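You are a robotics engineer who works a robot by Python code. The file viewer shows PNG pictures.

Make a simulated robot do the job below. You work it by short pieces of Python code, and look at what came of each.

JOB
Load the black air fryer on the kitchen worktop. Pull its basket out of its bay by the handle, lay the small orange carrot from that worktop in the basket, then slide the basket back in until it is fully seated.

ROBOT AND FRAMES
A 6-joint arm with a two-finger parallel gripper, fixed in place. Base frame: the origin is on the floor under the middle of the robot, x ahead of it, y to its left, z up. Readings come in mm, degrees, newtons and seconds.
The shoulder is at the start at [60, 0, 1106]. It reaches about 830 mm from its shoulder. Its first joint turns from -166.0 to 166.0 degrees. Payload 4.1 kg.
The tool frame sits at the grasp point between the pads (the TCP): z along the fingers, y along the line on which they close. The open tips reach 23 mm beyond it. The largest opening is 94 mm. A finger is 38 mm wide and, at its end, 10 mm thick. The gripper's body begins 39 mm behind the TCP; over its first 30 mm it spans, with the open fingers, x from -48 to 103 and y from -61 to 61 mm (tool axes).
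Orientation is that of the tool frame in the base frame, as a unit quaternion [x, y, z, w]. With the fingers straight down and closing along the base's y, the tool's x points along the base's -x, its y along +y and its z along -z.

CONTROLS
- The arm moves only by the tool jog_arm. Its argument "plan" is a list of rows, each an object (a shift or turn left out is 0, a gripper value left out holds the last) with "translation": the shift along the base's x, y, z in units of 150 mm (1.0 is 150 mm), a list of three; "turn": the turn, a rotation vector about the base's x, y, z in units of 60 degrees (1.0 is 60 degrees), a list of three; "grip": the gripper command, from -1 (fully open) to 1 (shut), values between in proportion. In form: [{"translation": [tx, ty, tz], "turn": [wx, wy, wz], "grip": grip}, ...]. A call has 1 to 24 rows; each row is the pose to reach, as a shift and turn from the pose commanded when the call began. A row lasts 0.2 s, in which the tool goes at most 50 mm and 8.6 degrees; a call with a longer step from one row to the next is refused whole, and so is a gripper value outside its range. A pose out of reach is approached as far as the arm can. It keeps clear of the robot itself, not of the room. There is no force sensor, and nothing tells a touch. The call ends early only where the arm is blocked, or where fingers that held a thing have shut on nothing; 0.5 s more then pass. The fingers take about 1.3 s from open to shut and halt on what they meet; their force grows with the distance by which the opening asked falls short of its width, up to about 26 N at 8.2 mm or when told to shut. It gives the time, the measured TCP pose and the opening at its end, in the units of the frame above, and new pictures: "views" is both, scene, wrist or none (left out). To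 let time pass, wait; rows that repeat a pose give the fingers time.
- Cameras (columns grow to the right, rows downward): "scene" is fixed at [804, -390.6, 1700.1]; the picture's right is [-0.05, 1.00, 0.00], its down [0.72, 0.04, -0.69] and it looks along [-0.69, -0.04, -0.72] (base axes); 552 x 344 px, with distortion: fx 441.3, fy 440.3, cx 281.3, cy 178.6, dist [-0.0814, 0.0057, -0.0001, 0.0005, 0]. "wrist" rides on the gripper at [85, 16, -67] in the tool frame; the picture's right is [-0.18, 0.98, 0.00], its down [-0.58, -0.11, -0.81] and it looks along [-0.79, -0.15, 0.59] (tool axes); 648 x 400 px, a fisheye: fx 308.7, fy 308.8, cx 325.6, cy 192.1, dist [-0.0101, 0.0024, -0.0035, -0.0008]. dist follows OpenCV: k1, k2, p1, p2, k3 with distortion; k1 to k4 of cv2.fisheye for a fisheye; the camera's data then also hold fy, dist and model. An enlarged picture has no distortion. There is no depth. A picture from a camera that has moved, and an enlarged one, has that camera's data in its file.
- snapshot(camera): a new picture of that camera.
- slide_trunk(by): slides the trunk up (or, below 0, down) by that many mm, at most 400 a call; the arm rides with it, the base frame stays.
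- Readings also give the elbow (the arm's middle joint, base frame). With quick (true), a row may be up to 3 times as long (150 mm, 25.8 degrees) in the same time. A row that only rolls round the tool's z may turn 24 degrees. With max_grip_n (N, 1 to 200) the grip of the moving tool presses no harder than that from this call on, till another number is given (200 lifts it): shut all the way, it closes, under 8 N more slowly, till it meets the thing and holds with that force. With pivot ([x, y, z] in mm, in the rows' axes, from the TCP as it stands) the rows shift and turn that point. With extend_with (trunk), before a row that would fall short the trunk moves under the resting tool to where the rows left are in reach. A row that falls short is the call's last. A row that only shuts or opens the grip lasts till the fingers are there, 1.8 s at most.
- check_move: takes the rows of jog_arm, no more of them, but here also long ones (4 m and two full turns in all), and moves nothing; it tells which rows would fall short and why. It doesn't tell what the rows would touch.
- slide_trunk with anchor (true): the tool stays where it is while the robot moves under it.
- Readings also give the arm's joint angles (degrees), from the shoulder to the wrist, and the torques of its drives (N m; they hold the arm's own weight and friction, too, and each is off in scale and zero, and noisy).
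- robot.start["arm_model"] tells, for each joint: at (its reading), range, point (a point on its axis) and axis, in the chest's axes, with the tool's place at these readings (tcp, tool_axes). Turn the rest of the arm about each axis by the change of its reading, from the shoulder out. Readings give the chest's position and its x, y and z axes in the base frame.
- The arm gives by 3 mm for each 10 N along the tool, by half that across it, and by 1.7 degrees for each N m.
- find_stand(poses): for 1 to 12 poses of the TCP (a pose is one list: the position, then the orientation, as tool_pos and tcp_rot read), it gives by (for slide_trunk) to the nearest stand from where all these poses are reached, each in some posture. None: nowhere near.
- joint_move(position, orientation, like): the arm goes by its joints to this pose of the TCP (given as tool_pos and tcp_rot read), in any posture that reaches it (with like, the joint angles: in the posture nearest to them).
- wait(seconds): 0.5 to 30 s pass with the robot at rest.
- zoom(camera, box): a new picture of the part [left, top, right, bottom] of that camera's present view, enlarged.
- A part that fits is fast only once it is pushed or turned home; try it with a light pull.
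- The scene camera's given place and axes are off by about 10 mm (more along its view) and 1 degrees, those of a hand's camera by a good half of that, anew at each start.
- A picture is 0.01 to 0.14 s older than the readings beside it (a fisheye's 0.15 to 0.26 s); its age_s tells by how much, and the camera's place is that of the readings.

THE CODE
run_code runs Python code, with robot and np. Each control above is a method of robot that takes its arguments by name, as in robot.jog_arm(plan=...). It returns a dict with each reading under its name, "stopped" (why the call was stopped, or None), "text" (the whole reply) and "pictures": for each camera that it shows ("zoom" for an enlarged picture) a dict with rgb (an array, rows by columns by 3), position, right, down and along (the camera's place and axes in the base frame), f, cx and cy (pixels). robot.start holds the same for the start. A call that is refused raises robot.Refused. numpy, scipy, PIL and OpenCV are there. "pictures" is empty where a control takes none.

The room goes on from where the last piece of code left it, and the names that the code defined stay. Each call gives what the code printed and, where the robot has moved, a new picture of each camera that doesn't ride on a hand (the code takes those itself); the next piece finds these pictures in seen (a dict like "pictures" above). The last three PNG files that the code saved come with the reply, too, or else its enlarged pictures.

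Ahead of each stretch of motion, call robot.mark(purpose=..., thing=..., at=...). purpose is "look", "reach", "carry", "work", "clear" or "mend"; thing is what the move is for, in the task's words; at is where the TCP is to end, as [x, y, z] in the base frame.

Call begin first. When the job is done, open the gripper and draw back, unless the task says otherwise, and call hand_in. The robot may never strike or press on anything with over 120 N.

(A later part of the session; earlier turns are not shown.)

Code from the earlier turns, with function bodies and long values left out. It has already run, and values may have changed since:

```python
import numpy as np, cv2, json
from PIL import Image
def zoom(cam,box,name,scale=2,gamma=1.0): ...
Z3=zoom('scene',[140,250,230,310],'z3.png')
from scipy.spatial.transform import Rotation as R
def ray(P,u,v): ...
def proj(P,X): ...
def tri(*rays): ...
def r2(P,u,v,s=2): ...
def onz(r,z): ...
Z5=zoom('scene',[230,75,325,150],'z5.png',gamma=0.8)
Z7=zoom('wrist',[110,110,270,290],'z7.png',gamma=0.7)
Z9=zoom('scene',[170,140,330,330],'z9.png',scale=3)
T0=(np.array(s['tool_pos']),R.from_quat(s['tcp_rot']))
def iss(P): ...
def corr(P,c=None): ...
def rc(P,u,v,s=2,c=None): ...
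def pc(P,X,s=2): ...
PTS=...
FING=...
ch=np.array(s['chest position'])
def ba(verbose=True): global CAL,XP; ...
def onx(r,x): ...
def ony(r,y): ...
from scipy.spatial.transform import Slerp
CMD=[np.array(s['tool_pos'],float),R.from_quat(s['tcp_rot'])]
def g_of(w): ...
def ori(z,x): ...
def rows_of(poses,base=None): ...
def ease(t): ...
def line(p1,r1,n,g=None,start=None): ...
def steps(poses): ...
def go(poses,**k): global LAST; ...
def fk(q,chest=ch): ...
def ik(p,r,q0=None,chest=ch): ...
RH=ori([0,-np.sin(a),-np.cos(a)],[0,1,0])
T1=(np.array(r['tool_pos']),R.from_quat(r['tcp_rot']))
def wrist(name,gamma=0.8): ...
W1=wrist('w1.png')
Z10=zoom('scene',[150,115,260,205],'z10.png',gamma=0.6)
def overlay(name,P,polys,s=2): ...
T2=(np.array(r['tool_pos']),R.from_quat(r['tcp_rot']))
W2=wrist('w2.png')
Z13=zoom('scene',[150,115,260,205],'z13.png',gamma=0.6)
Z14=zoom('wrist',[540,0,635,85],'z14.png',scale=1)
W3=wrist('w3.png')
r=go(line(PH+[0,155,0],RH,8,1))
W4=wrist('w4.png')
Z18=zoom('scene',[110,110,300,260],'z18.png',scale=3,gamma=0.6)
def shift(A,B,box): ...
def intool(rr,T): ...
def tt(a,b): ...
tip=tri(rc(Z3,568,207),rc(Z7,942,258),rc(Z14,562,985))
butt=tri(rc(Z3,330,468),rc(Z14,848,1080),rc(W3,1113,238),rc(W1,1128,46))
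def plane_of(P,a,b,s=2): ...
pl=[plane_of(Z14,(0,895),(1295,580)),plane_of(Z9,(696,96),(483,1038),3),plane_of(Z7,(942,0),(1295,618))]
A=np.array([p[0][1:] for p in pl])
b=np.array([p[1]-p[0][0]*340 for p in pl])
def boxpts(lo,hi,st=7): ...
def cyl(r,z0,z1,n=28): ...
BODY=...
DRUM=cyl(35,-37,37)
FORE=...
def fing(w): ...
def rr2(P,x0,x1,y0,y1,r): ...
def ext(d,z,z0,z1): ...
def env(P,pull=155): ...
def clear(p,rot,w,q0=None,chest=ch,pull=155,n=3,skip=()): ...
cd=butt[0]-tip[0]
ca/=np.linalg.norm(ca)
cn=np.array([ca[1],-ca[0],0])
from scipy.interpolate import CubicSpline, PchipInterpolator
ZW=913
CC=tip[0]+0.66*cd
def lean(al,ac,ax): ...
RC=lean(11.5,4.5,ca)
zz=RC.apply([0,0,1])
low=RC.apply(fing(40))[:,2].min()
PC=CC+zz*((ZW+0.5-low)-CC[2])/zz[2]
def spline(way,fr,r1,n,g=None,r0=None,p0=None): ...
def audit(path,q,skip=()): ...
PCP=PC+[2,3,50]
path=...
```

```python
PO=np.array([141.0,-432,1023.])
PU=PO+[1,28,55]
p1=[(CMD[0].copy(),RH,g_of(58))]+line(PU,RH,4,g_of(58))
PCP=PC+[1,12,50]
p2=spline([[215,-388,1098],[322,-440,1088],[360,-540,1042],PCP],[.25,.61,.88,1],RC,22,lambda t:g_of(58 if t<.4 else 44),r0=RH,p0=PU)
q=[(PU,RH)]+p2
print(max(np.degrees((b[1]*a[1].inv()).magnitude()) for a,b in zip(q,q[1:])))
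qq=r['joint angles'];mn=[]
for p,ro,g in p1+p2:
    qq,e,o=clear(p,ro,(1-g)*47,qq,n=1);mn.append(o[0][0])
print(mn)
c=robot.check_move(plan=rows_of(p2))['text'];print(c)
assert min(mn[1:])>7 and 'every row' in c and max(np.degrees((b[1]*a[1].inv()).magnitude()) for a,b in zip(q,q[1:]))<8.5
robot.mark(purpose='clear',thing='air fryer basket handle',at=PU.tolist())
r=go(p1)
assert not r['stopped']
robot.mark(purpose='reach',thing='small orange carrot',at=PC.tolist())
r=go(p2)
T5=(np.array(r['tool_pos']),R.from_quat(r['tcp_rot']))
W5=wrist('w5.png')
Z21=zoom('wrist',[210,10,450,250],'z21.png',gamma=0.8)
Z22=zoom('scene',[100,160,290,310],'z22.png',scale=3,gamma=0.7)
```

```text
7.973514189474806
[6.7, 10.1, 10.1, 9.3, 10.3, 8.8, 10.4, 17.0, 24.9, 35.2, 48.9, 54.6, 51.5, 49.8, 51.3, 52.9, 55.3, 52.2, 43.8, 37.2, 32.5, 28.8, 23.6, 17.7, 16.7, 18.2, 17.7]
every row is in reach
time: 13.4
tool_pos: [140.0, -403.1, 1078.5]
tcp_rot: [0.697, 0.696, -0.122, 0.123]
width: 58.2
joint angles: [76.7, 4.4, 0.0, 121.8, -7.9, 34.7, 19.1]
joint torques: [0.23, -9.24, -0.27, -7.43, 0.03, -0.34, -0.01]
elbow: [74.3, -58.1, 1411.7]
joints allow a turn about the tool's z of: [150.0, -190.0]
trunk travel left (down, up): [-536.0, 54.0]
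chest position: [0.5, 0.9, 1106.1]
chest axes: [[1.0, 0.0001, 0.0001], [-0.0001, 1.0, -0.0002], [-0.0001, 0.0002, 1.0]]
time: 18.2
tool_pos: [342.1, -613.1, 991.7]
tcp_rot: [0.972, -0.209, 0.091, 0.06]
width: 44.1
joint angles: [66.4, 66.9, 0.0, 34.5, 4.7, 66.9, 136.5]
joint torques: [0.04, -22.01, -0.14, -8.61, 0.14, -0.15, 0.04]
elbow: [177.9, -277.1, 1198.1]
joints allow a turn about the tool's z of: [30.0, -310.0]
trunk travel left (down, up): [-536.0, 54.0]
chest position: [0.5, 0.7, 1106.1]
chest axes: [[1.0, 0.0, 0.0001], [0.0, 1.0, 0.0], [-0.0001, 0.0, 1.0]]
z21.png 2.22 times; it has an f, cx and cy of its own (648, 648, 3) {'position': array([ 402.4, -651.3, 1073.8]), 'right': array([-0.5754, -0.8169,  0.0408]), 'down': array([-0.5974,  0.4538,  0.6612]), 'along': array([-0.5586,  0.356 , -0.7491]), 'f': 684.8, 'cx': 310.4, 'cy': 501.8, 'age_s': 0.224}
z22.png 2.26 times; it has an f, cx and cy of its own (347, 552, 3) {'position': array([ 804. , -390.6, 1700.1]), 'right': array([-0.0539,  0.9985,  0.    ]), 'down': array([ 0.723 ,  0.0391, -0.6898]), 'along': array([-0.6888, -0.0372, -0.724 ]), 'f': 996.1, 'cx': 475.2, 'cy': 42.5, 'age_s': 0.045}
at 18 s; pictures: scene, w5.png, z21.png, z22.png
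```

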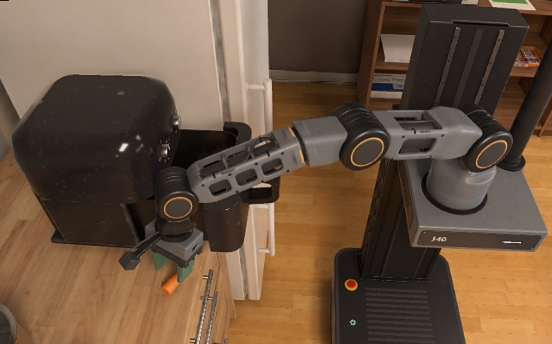

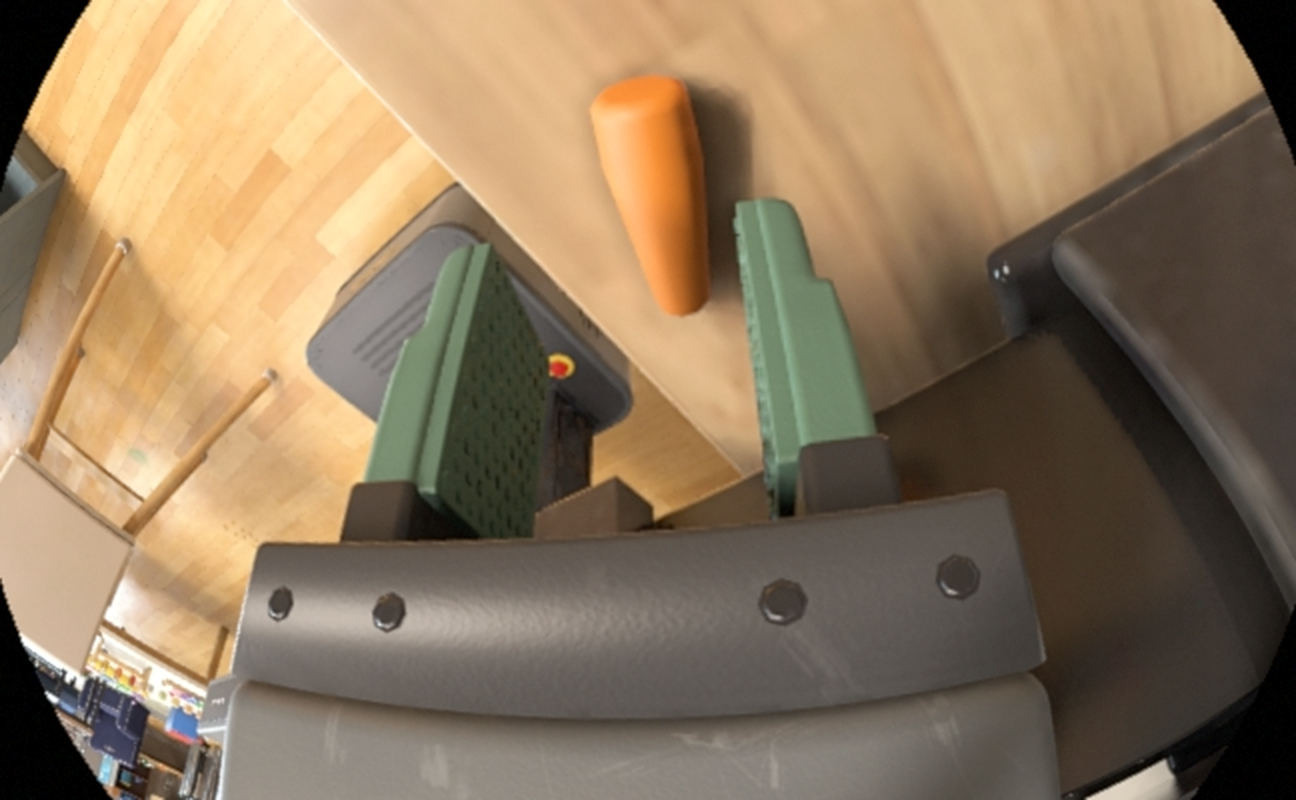

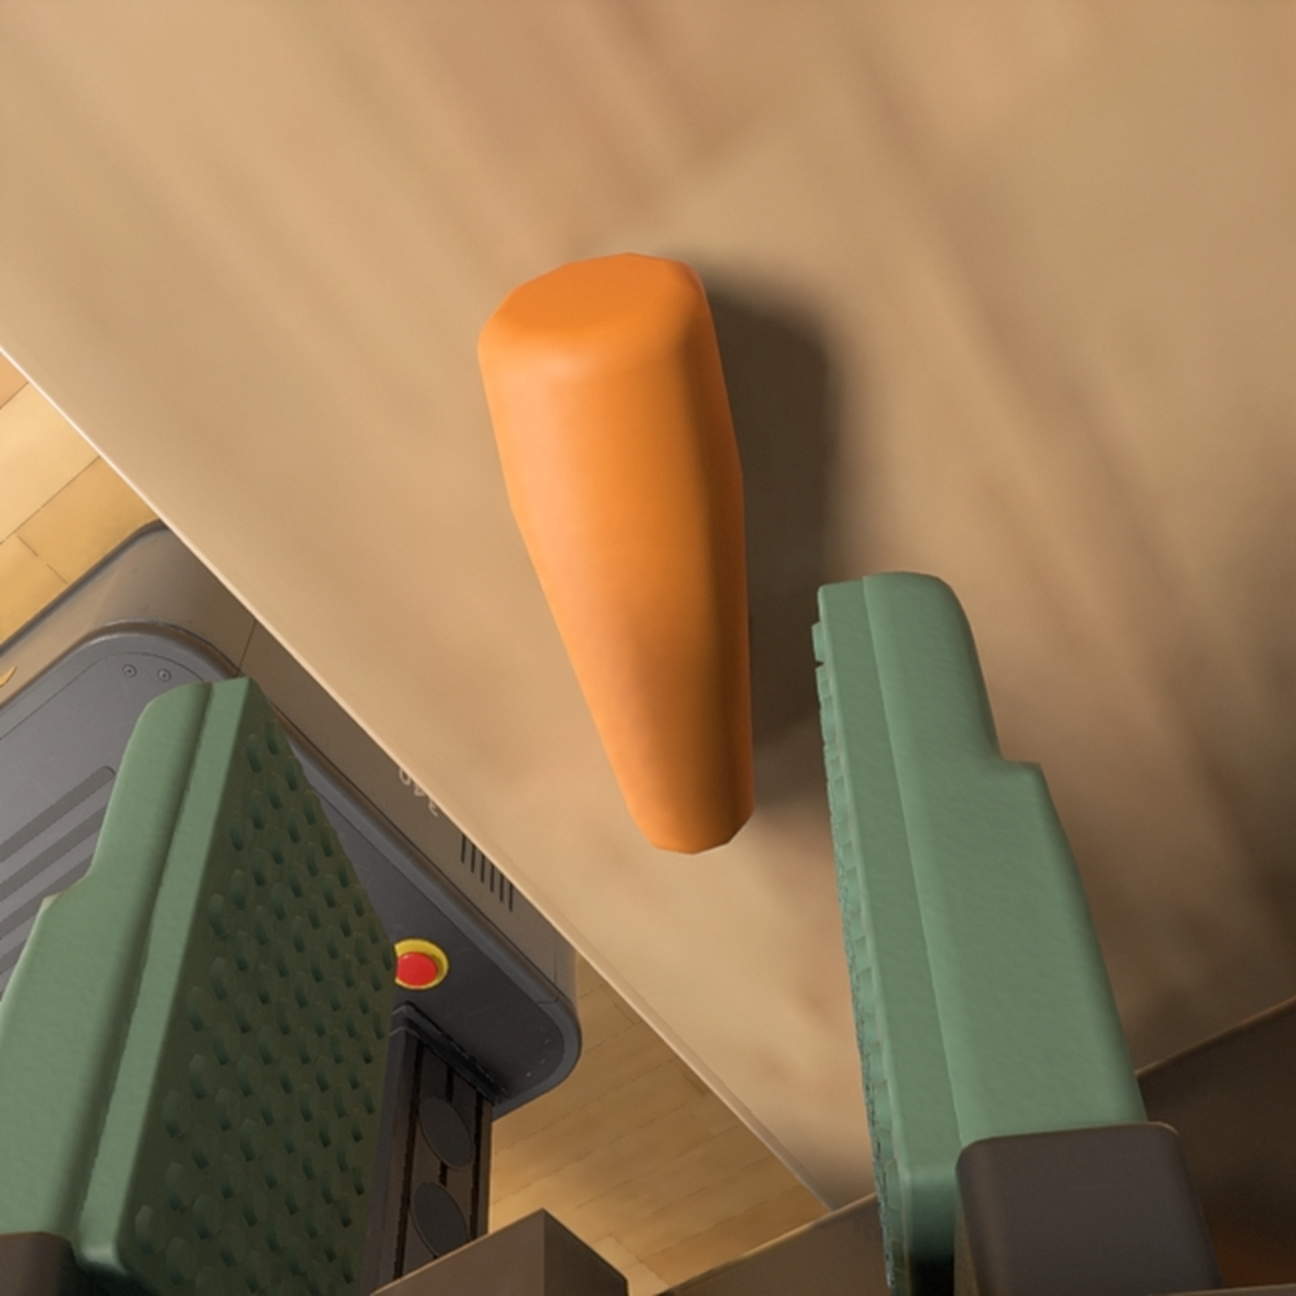

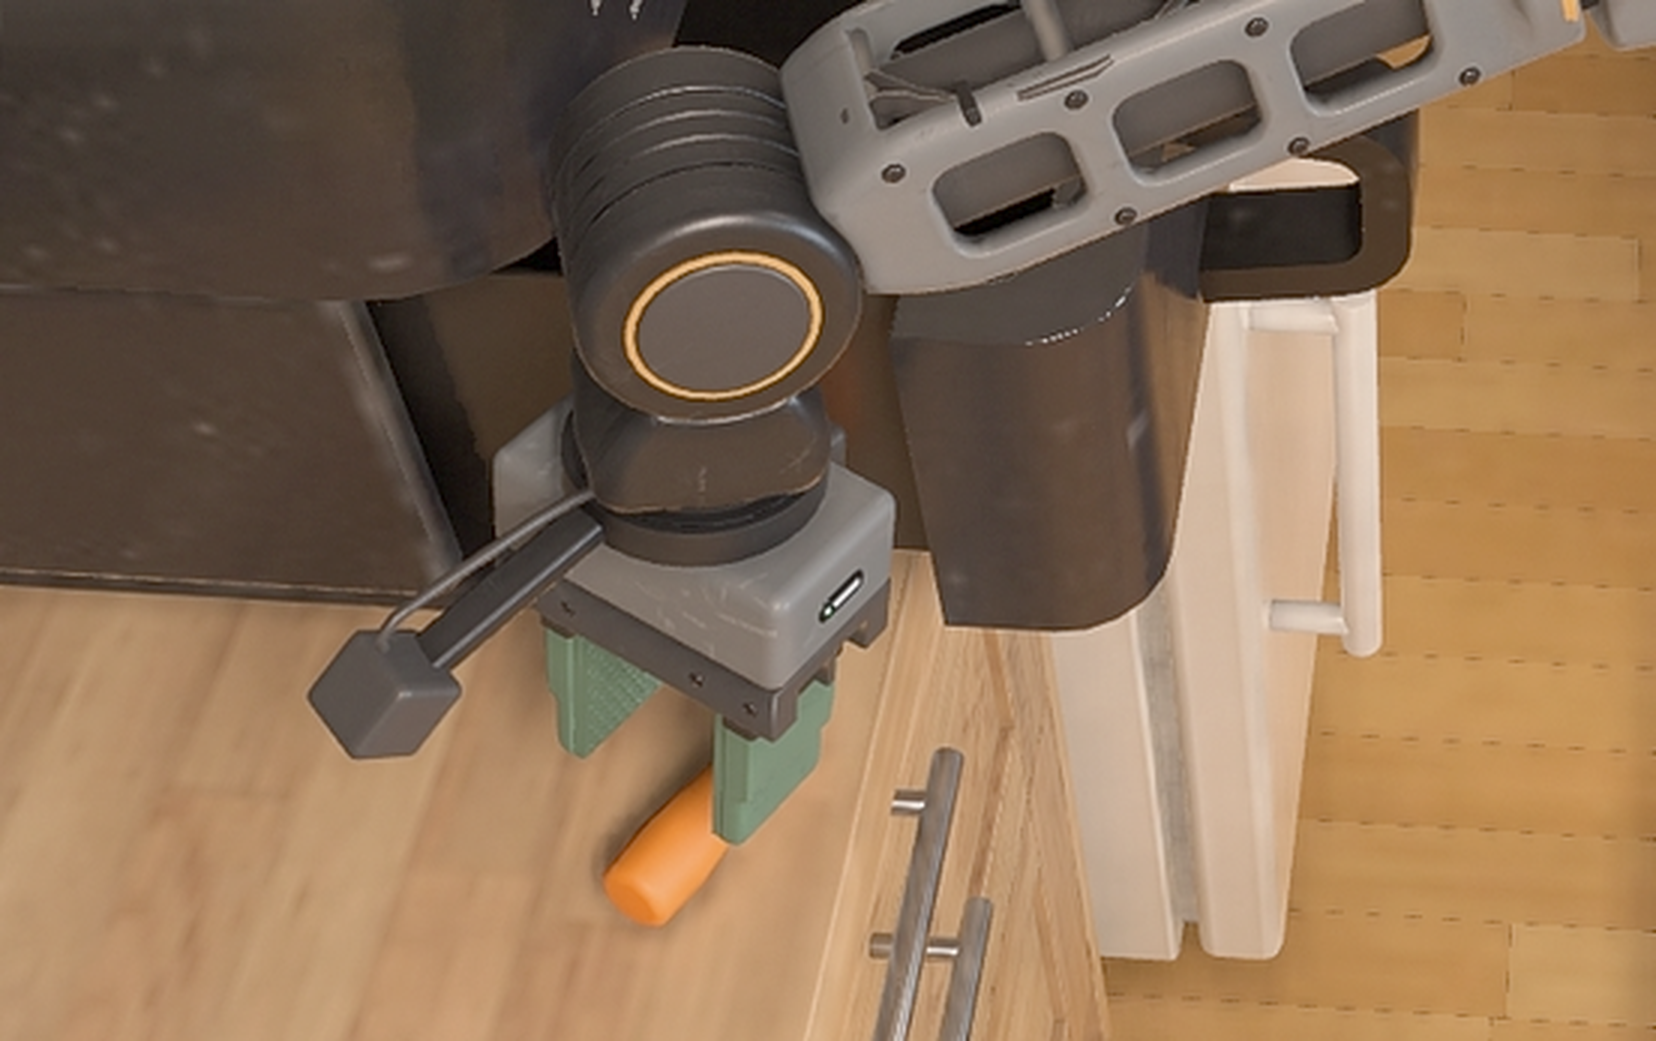

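```python
PTS['estop']=[(Z21,418,967,2),(Z9,1379,781,3)]
PTS['butt']=[(Z21,592,298,2),(Z3,330,468,2)]
PTS['bcorner']=[(Z21,543,1210,2),(Z22,945,625,3)]
PTS['tip']=[(Z7,942,258,2),(Z14,562,985,2),(Z21,693,822,2)]
PTS['corner']+= [(W2,134,152,2),(W3,286,263,2)]
PTS['bar1']+=[(Z14,22,492,2),(W4,828,49,2)]
FING+=[(Z22,586,757,3,T5,1,22),(Z22,714,834,3,T5,1,-22),(Z21,250,679,2,T5,1,-22),(Z21,820,587,2,T5,1,22)]
ba()
pl=[plane_of(Z14,(0,895),(1295,580)),plane_of(Z9,(696,96),(483,1038),3),plane_of(Z7,(942,0),(1295,618)),plane_of(Z21,(0,348),(833,1208)),plane_of(W4,(1040,203),(1280,226)),plane_of(W3,(1020,150),(1280,162))]
A=np.array([p[0][1:] for p in pl]);b=np.array([p[1]-p[0][0]*340 for p in pl]);print('edge y,z at x=340',np.linalg.lstsq(A,b,rcond=None)[:2])
print('widths',[onz(rc(Z21,*p),926) for p in [(479,345),(706,290),(513,510),(742,475)]],[onz(rc(Z21,*p),922) for p in [(633,820),(753,808)]])
print('basket',[onz(rc(Z18,*p,3),1077) for p in [(968,86),(960,123),(832,631),(819,688),(1058,190),(975,570)]])
```

```text
cost 27.225573790474115 cal [ 19.77 -11.12 -15.96   0.54  -0.54  -0.41   4.44  -1.84   0.66   0.36  -0.15   0.11] a 18.960239862434975
corner [ -51.6 -581.6  907.1] [1.1, 0.2, 1.0, 2.4, 0.7]
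knobf [  94.9 -633.2 1141.4] [0.2, 0.2]
knobn [ 185.5 -632.7 1141.5] [0.2, 0.2]
hrf [ 122.2 -645.5 1053.9] [0.4, 0.6, 0.8]
hrn [ 157.7 -644.4 1054.1] [0.3, 0.2, 0.5]
bar1 [ 234.4 -580.9  796. ] [1.3, 1.2, 1.4, 2.0]
bar2 [ 234.6 -580.8  694. ] [1.0, 1.0]
power [  74.7 -165.8  242.3] [0.4, 0.4]
cabfoot [ -32.5 -621.2   -2. ] [1.0, 1.0]
Zt [  95.2 -643.1 1055.8] [0.1, 0.1]
Zb [  95.6 -643.6 1048.5] [0.2, 0.2]
estop [ -75.4 -168.1  256.9] [1.3, 1.3]
butt [ 369.5 -637.2  925.8] [0.1, 0.1]
bcorner [ 274.9 -558.7  937.1] [0.1, 0.1]
tip [ 307.5 -609.5  917.8] [0.1, 0.6, 0.5]
(752, 225) [761.1 210.2]
(1008, 568) [1020.8  562.3]
(270, 230) [256.9 221.8]
(213, 610) [202.2 622.1]
(328, 621) [332.8 621.2]
(774, 641) [768.8 639.6]
(586, 757) [588.2 760.4]
(714, 834) [711.9 830.6]
(250, 679) [258.2 687.3]
(820, 587) [806.4 601.6]
edge y,z at x=340 (array([-580.25259553,  908.69871257]), array([2.00422893]))
widths [array([ 372.7, -625.6,  926. ]), array([ 363.6, -646.7,  926. ]), array([ 357.7, -618. ,  926. ]), array([ 346.3, -640. ,  926. ])] [array([ 315.2, -604.3,  922. ]), array([ 307.4, -617.9,  922. ])]
basket [array([   7.1, -557.6, 1077. ]), array([  27. , -557.2, 1077. ]), array([ 254.3, -557.7, 1077. ]), array([ 275.4, -557.4, 1077. ]), array([  59.3, -519.7, 1077. ]), array([ 228.5, -520.8, 1077. ])]
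at 18 s; pictures: none, as the robot has not moved
```

```python
ZW=911
CC=XP['tip']+0.64*(XP['butt']-XP['tip'])
RC=lean(12,4.5,ca);zz=RC.apply([0,0,1])
low=RC.apply(fing(44))[:,2].min();PC=CC+zz*((ZW+1-low)-CC[2])/zz[2]
path=spline([PC+[-1.5,3,24],PC],[.7,1],RC,6,g_of(44))
audit(path,r['joint angles'])
c=robot.check_move(plan=rows_of(path))['text'];print(c);assert 'every row' in c
robot.mark(purpose='reach',thing='small orange carrot',at=PC.tolist())
r=go(path+[(PC,RC,1)],max_grip_n=16)
T6=(np.array(r['tool_pos']),R.from_quat(r['tcp_rot']))
W6=wrist('w6.png')
Z23=zoom('scene',[135,245,225,310],'z23.png')
```

```text
[ 343. -614.  989.] [ 66.  68.   0.  33.   5.  68. 137.] 0.0 [(17.6, 'block', 'front'), (27.2, 'neck', 'front')]
[ 343. -617.  981.] [ 67.  70.   0.  31.   5.  68. 137.] 0.0 [(18.8, 'block', 'front'), (25.6, 'neck', 'front')]
[ 343. -621.  967.] [ 67.  72.   0.  28.   5.  68. 136.] 0.0 [(19.5, 'block', 'front'), (24.4, 'neck', 'front')]
[ 343. -623.  953.] [ 67.  75.   0.  26.   5.  67. 136.] 0.0 [(12.7, 'fing', 'table'), (20.0, 'block', 'front')]
[ 344. -624.  944.] [ 67.  76.   0.  25.   5.  67. 136.] 0.0 [(3.9, 'fing', 'table'), (17.7, 'fore', 'front')]
[ 344. -624.  941.] [ 67.  77.   0.  24.   5.  67. 136.] 0.0 [(1.0, 'fing', 'table'), (14.9, 'fore', 'front')]
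every row is in reach
time: 21.1
tool_pos: [341.6, -623.2, 939.0]
tcp_rot: [0.972, -0.209, 0.094, 0.059]
width: 24.5
joint angles: [67.0, 76.2, 0.0, 25.7, 5.3, 66.4, 135.7]
joint torques: [0.72, -23.13, -0.04, -7.9, 0.12, -0.13, 0.05]
elbow: [182.1, -287.2, 1146.6]
joints allow a turn about the tool's z of: [30.0, -300.0]
trunk travel left (down, up): [-536.0, 54.0]
chest position: [0.6, 0.6, 1106.1]
chest axes: [[1.0, 0.0, 0.0], [0.0, 1.0, 0.0001], [0.0, -0.0001, 1.0]]
z23.png 5.15 times; it has an f, cx and cy of its own (347, 552, 3) {'position': array([ 804. , -390.6, 1700.1]), 'right': array([-0.0539,  0.9985,  0.    ]), 'down': array([ 0.723 ,  0.0391, -0.6898]), 'along': array([-0.6888, -0.0372, -0.724 ]), 'f': 2274.4, 'cx': 805.0, 'cy': -344.0, 'age_s': 0.018}
at 21 s; pictures: scene, w6.png, z23.png
```

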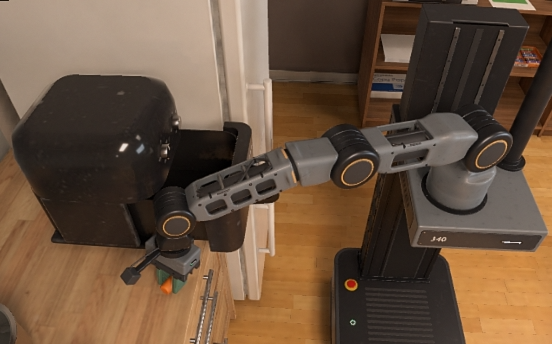

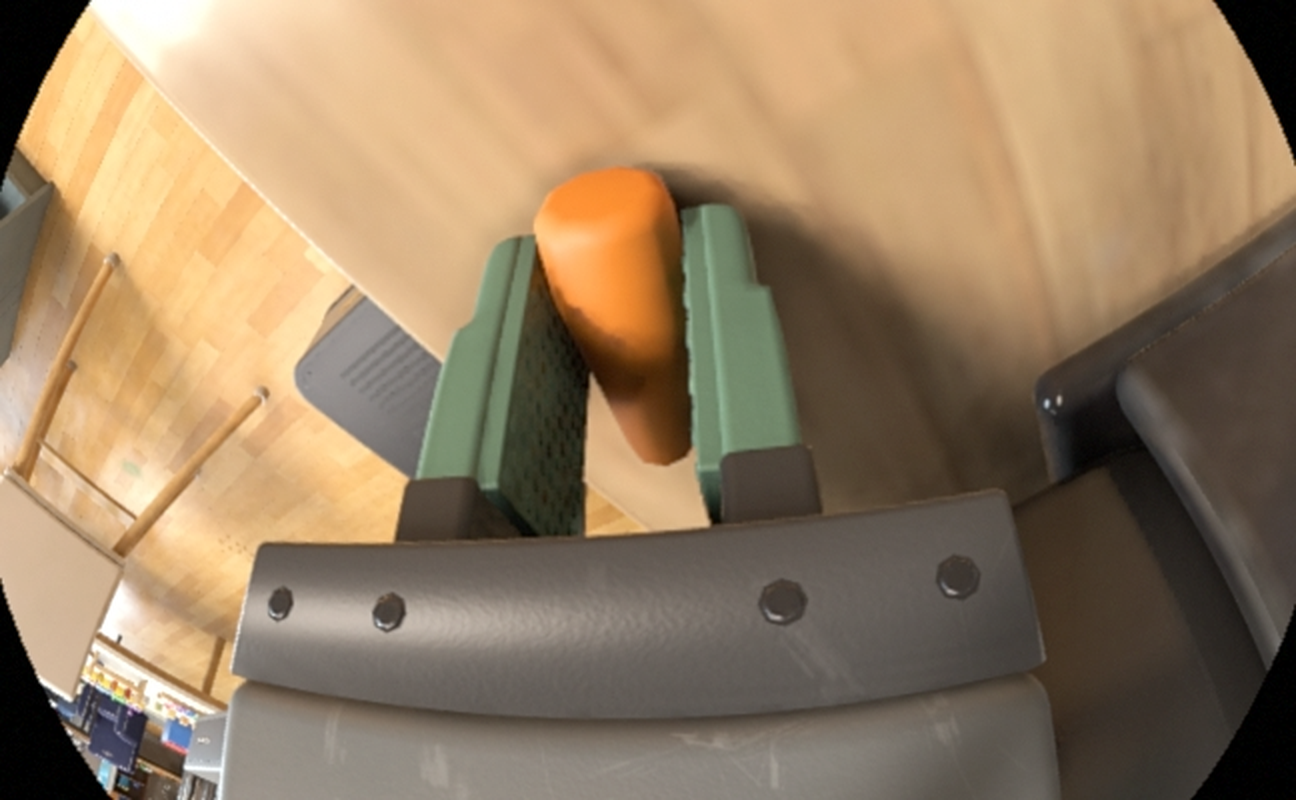

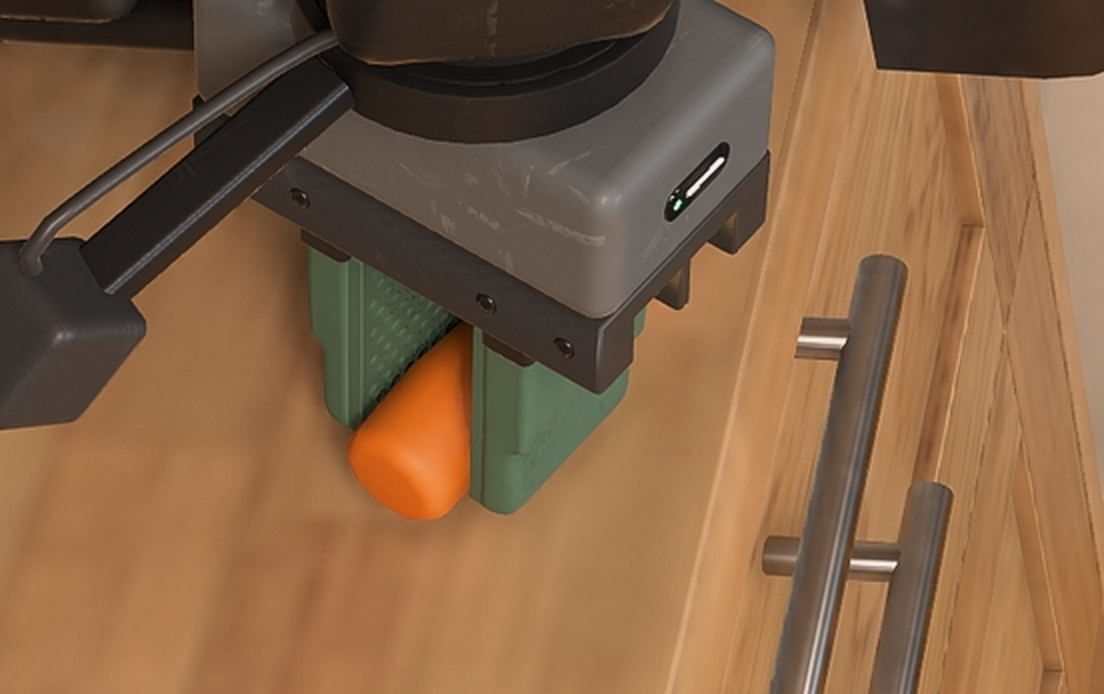

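```python
cp=[]
for t in np.linspace(0,1,8):
    c0=XP['tip']+t*(XP['butt']-XP['tip']);rad=min(12.5,8+4.5*t/.7)
    for an in np.linspace(0,2*np.pi,10,endpoint=False): cp.append(c0+rad*(np.cos(an)*cn+np.sin(an)*np.array([0,0,1])))
BODY['carrot']=T6[1].inv().apply(np.array(cp)-T6[0])
RB=lean(12,8,np.array([1.,0,0]))
PB0=np.array([127,-570,1112.]);PB=np.array([125,-597,973.])
path=spline([[346,-610,995],[350,-575,1070],[318,-552,1135],[235,-550,1152],[160,-560,1142],PB0],[0,.1,.4,.75,.97,1],RB,20,1)
print(steps(path))
qq=r['joint angles'];mn=[]
for p,ro,g in path:
    qq,e,o=clear(p,ro,25,qq,n=1,skip=[('fing','table'),('carrot','table')]);mn.append(o[0])
print(mn)
c=robot.check_move(plan=rows_of(path+[(PB,RB)]))['text'];print(c)
assert 'every row' in c and min(mn)[0]>14
robot.mark(purpose='carry',thing='small orange carrot',at=PB.tolist())
r=go(path)
T7=(np.array(r['tool_pos']),R.from_quat(r['tcp_rot']))
W7=wrist('w7.png',0.6)
Z24=zoom('scene',[110,60,300,230],'z24.png',scale=3,gamma=0.6)
```

```text
(np.float64(26.869939901039047), np.float64(2.824833084025164))
[(19.0, 'fore', 'front'), (21.0, 'block', 'front'), (18.8, 'block', 'front'), (17.7, 'block', 'front'), (20.4, 'block', 'front'), (20.4, 'block', 'front'), (33.7, 'block', 'front'), (33.5, 'carrot', 'front'), (26.6, 'carrot', 'front'), (28.7, 'carrot', 'front'), (38.2, 'carrot', 'front'), (43.7, 'fing', 'front'), (46.3, 'fing', 'front'), (47.5, 'fing', 'front'), (46.7, 'body', 'top'), (43.6, 'body', 'top'), (37.0, 'body', 'knob'), (23.0, 'body', 'knob'), (19.0, 'body', 'knob'), (18.0, 'body', 'knob')]
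every row is in reach
time: 25.7
tool_pos: [125.4, -569.1, 1111.1]
tcp_rot: [0.992, 0.008, 0.105, 0.068]
width: 24.5
joint angles: [87.0, 35.9, 0.0, 69.4, 12.6, 66.8, 87.8]
joint torques: [0.86, -18.98, 0.08, -7.98, 0.36, -0.26, -0.01]
elbow: [69.5, -211.9, 1336.4]
joints allow a turn about the tool's z of: [80.0, -260.0]
trunk travel left (down, up): [-536.0, 54.0]
chest position: [0.6, 0.6, 1106.1]
chest axes: [[1.0, 0.0, 0.0], [0.0, 1.0, 0.0], [0.0, 0.0, 1.0]]
z24.png 2.00 times; it has an f, cx and cy of its own (347, 552, 3) {'position': array([ 804. , -390.6, 1700.1]), 'right': array([-0.0539,  0.9985,  0.    ]), 'down': array([ 0.723 ,  0.0391, -0.6898]), 'along': array([-0.6888, -0.0372, -0.724 ]), 'f': 882.2, 'cx': 431.6, 'cy': 242.0, 'age_s': 0.02}
at 26 s; pictures: scene, w7.png, z24.png
```

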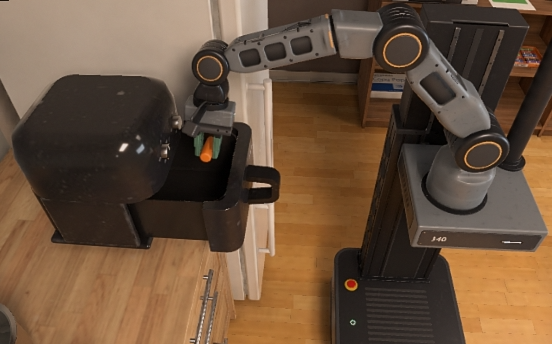

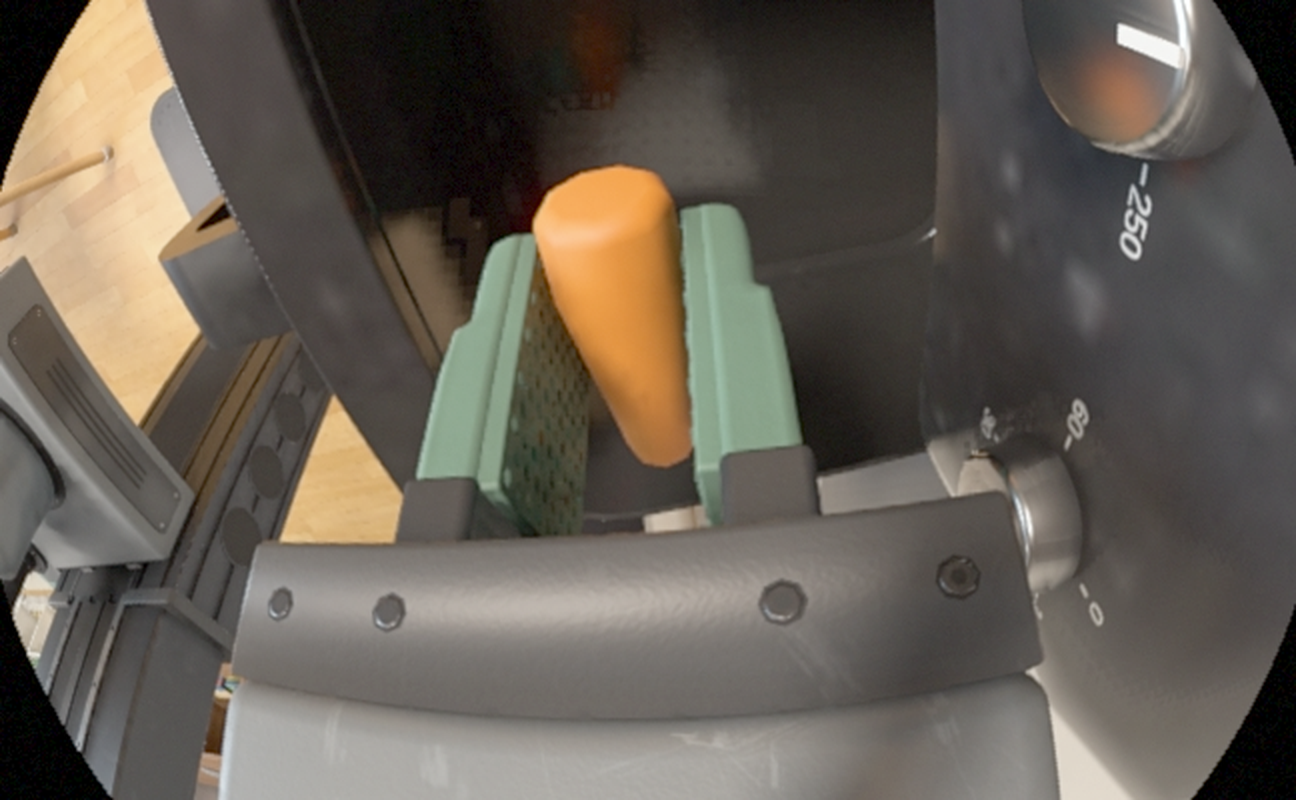

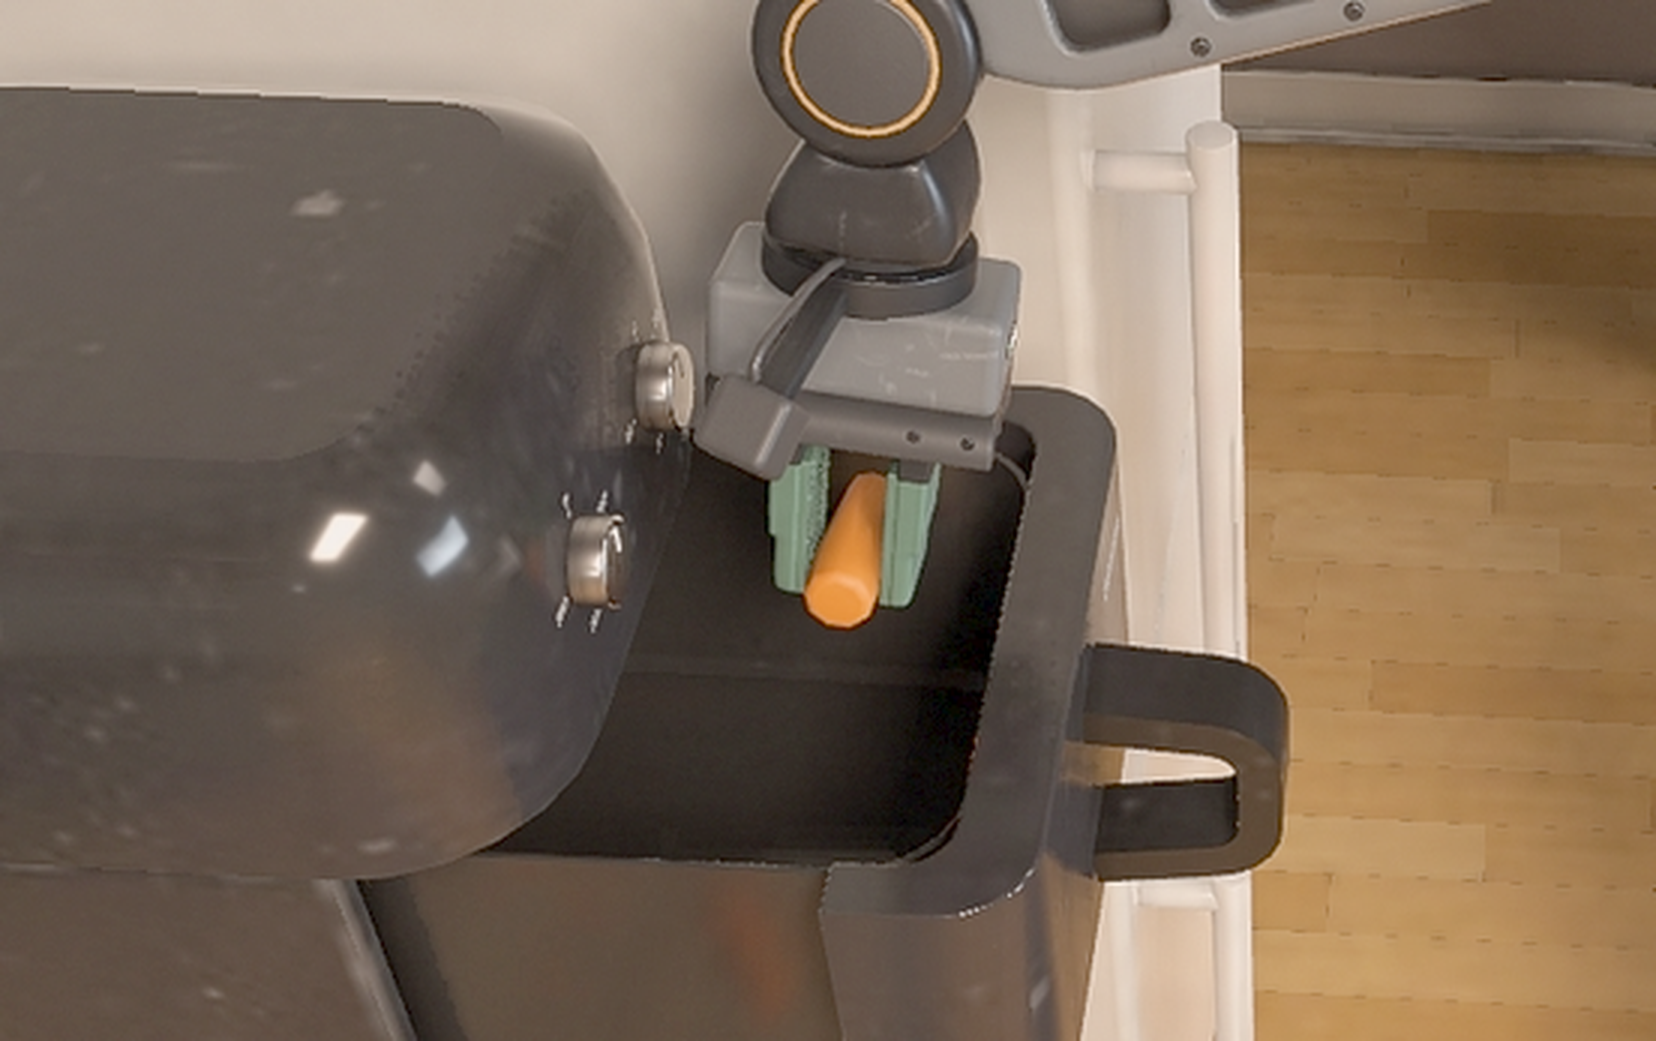

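```python
Z25=zoom('wrist',[340,0,560,300],'z25.png',gamma=0.45)
Z26=zoom('wrist',[70,0,300,280],'z26.png',gamma=0.45)
Z27=zoom('scene',[150,120,255,215],'z27.png',scale=3,gamma=0.45)
kn=lambda x:[(x+16*np.cos(t),-632,1142+16*np.sin(t)) for t in np.linspace(0,2*np.pi,30)]
polys=[kn(95),kn(185.5),[(70,-644,1079),(210,-644,1079)],[(33,-700,943),(33,-560,943)],[(31,-660,1070),(31,-560,1070)],[(50,-520,1077),(220,-520,1077)],[(50,-523,1070),(220,-523,1070)],[(50,-489.5,1077),(220,-489.5,1077)]]
overlay('z25.png',Z25,polys);overlay('z26.png',Z26,polys)
```

```text
z25.png 1.46 times; it has an f, cx and cy of its own (648, 648, 3) {'position': array([ 193.8, -575.7, 1195. ]), 'right': array([-0.1766, -0.9795,  0.0973]), 'down': array([-0.7379,  0.1973,  0.6454]), 'along': array([-0.6514,  0.0421, -0.7576]), 'f': 449.8, 'cx': 46.3, 'cy': 437.2, 'age_s': 0.233}
z26.png 1.45 times; it has an f, cx and cy of its own (648, 648, 3) {'position': array([ 193.8, -575.7, 1195. ]), 'right': array([-0.1766, -0.9795,  0.0973]), 'down': array([-0.7379,  0.1973,  0.6454]), 'along': array([-0.6514,  0.0421, -0.7576]), 'f': 448.9, 'cx': 655.9, 'cy': 470.3, 'age_s': 0.233}
z27.png 3.61 times; it has an f, cx and cy of its own (347, 552, 3) {'position': array([ 804. , -390.6, 1700.1]), 'right': array([-0.0539,  0.9985,  0.    ]), 'down': array([ 0.723 ,  0.0391, -0.6898]), 'along': array([-0.6888, -0.0372, -0.724 ]), 'f': 1592.5, 'cx': 562.4, 'cy': 213.7, 'age_s': 0.02}
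at 26 s; pictures: z27.png, z25.png, z26.png
```

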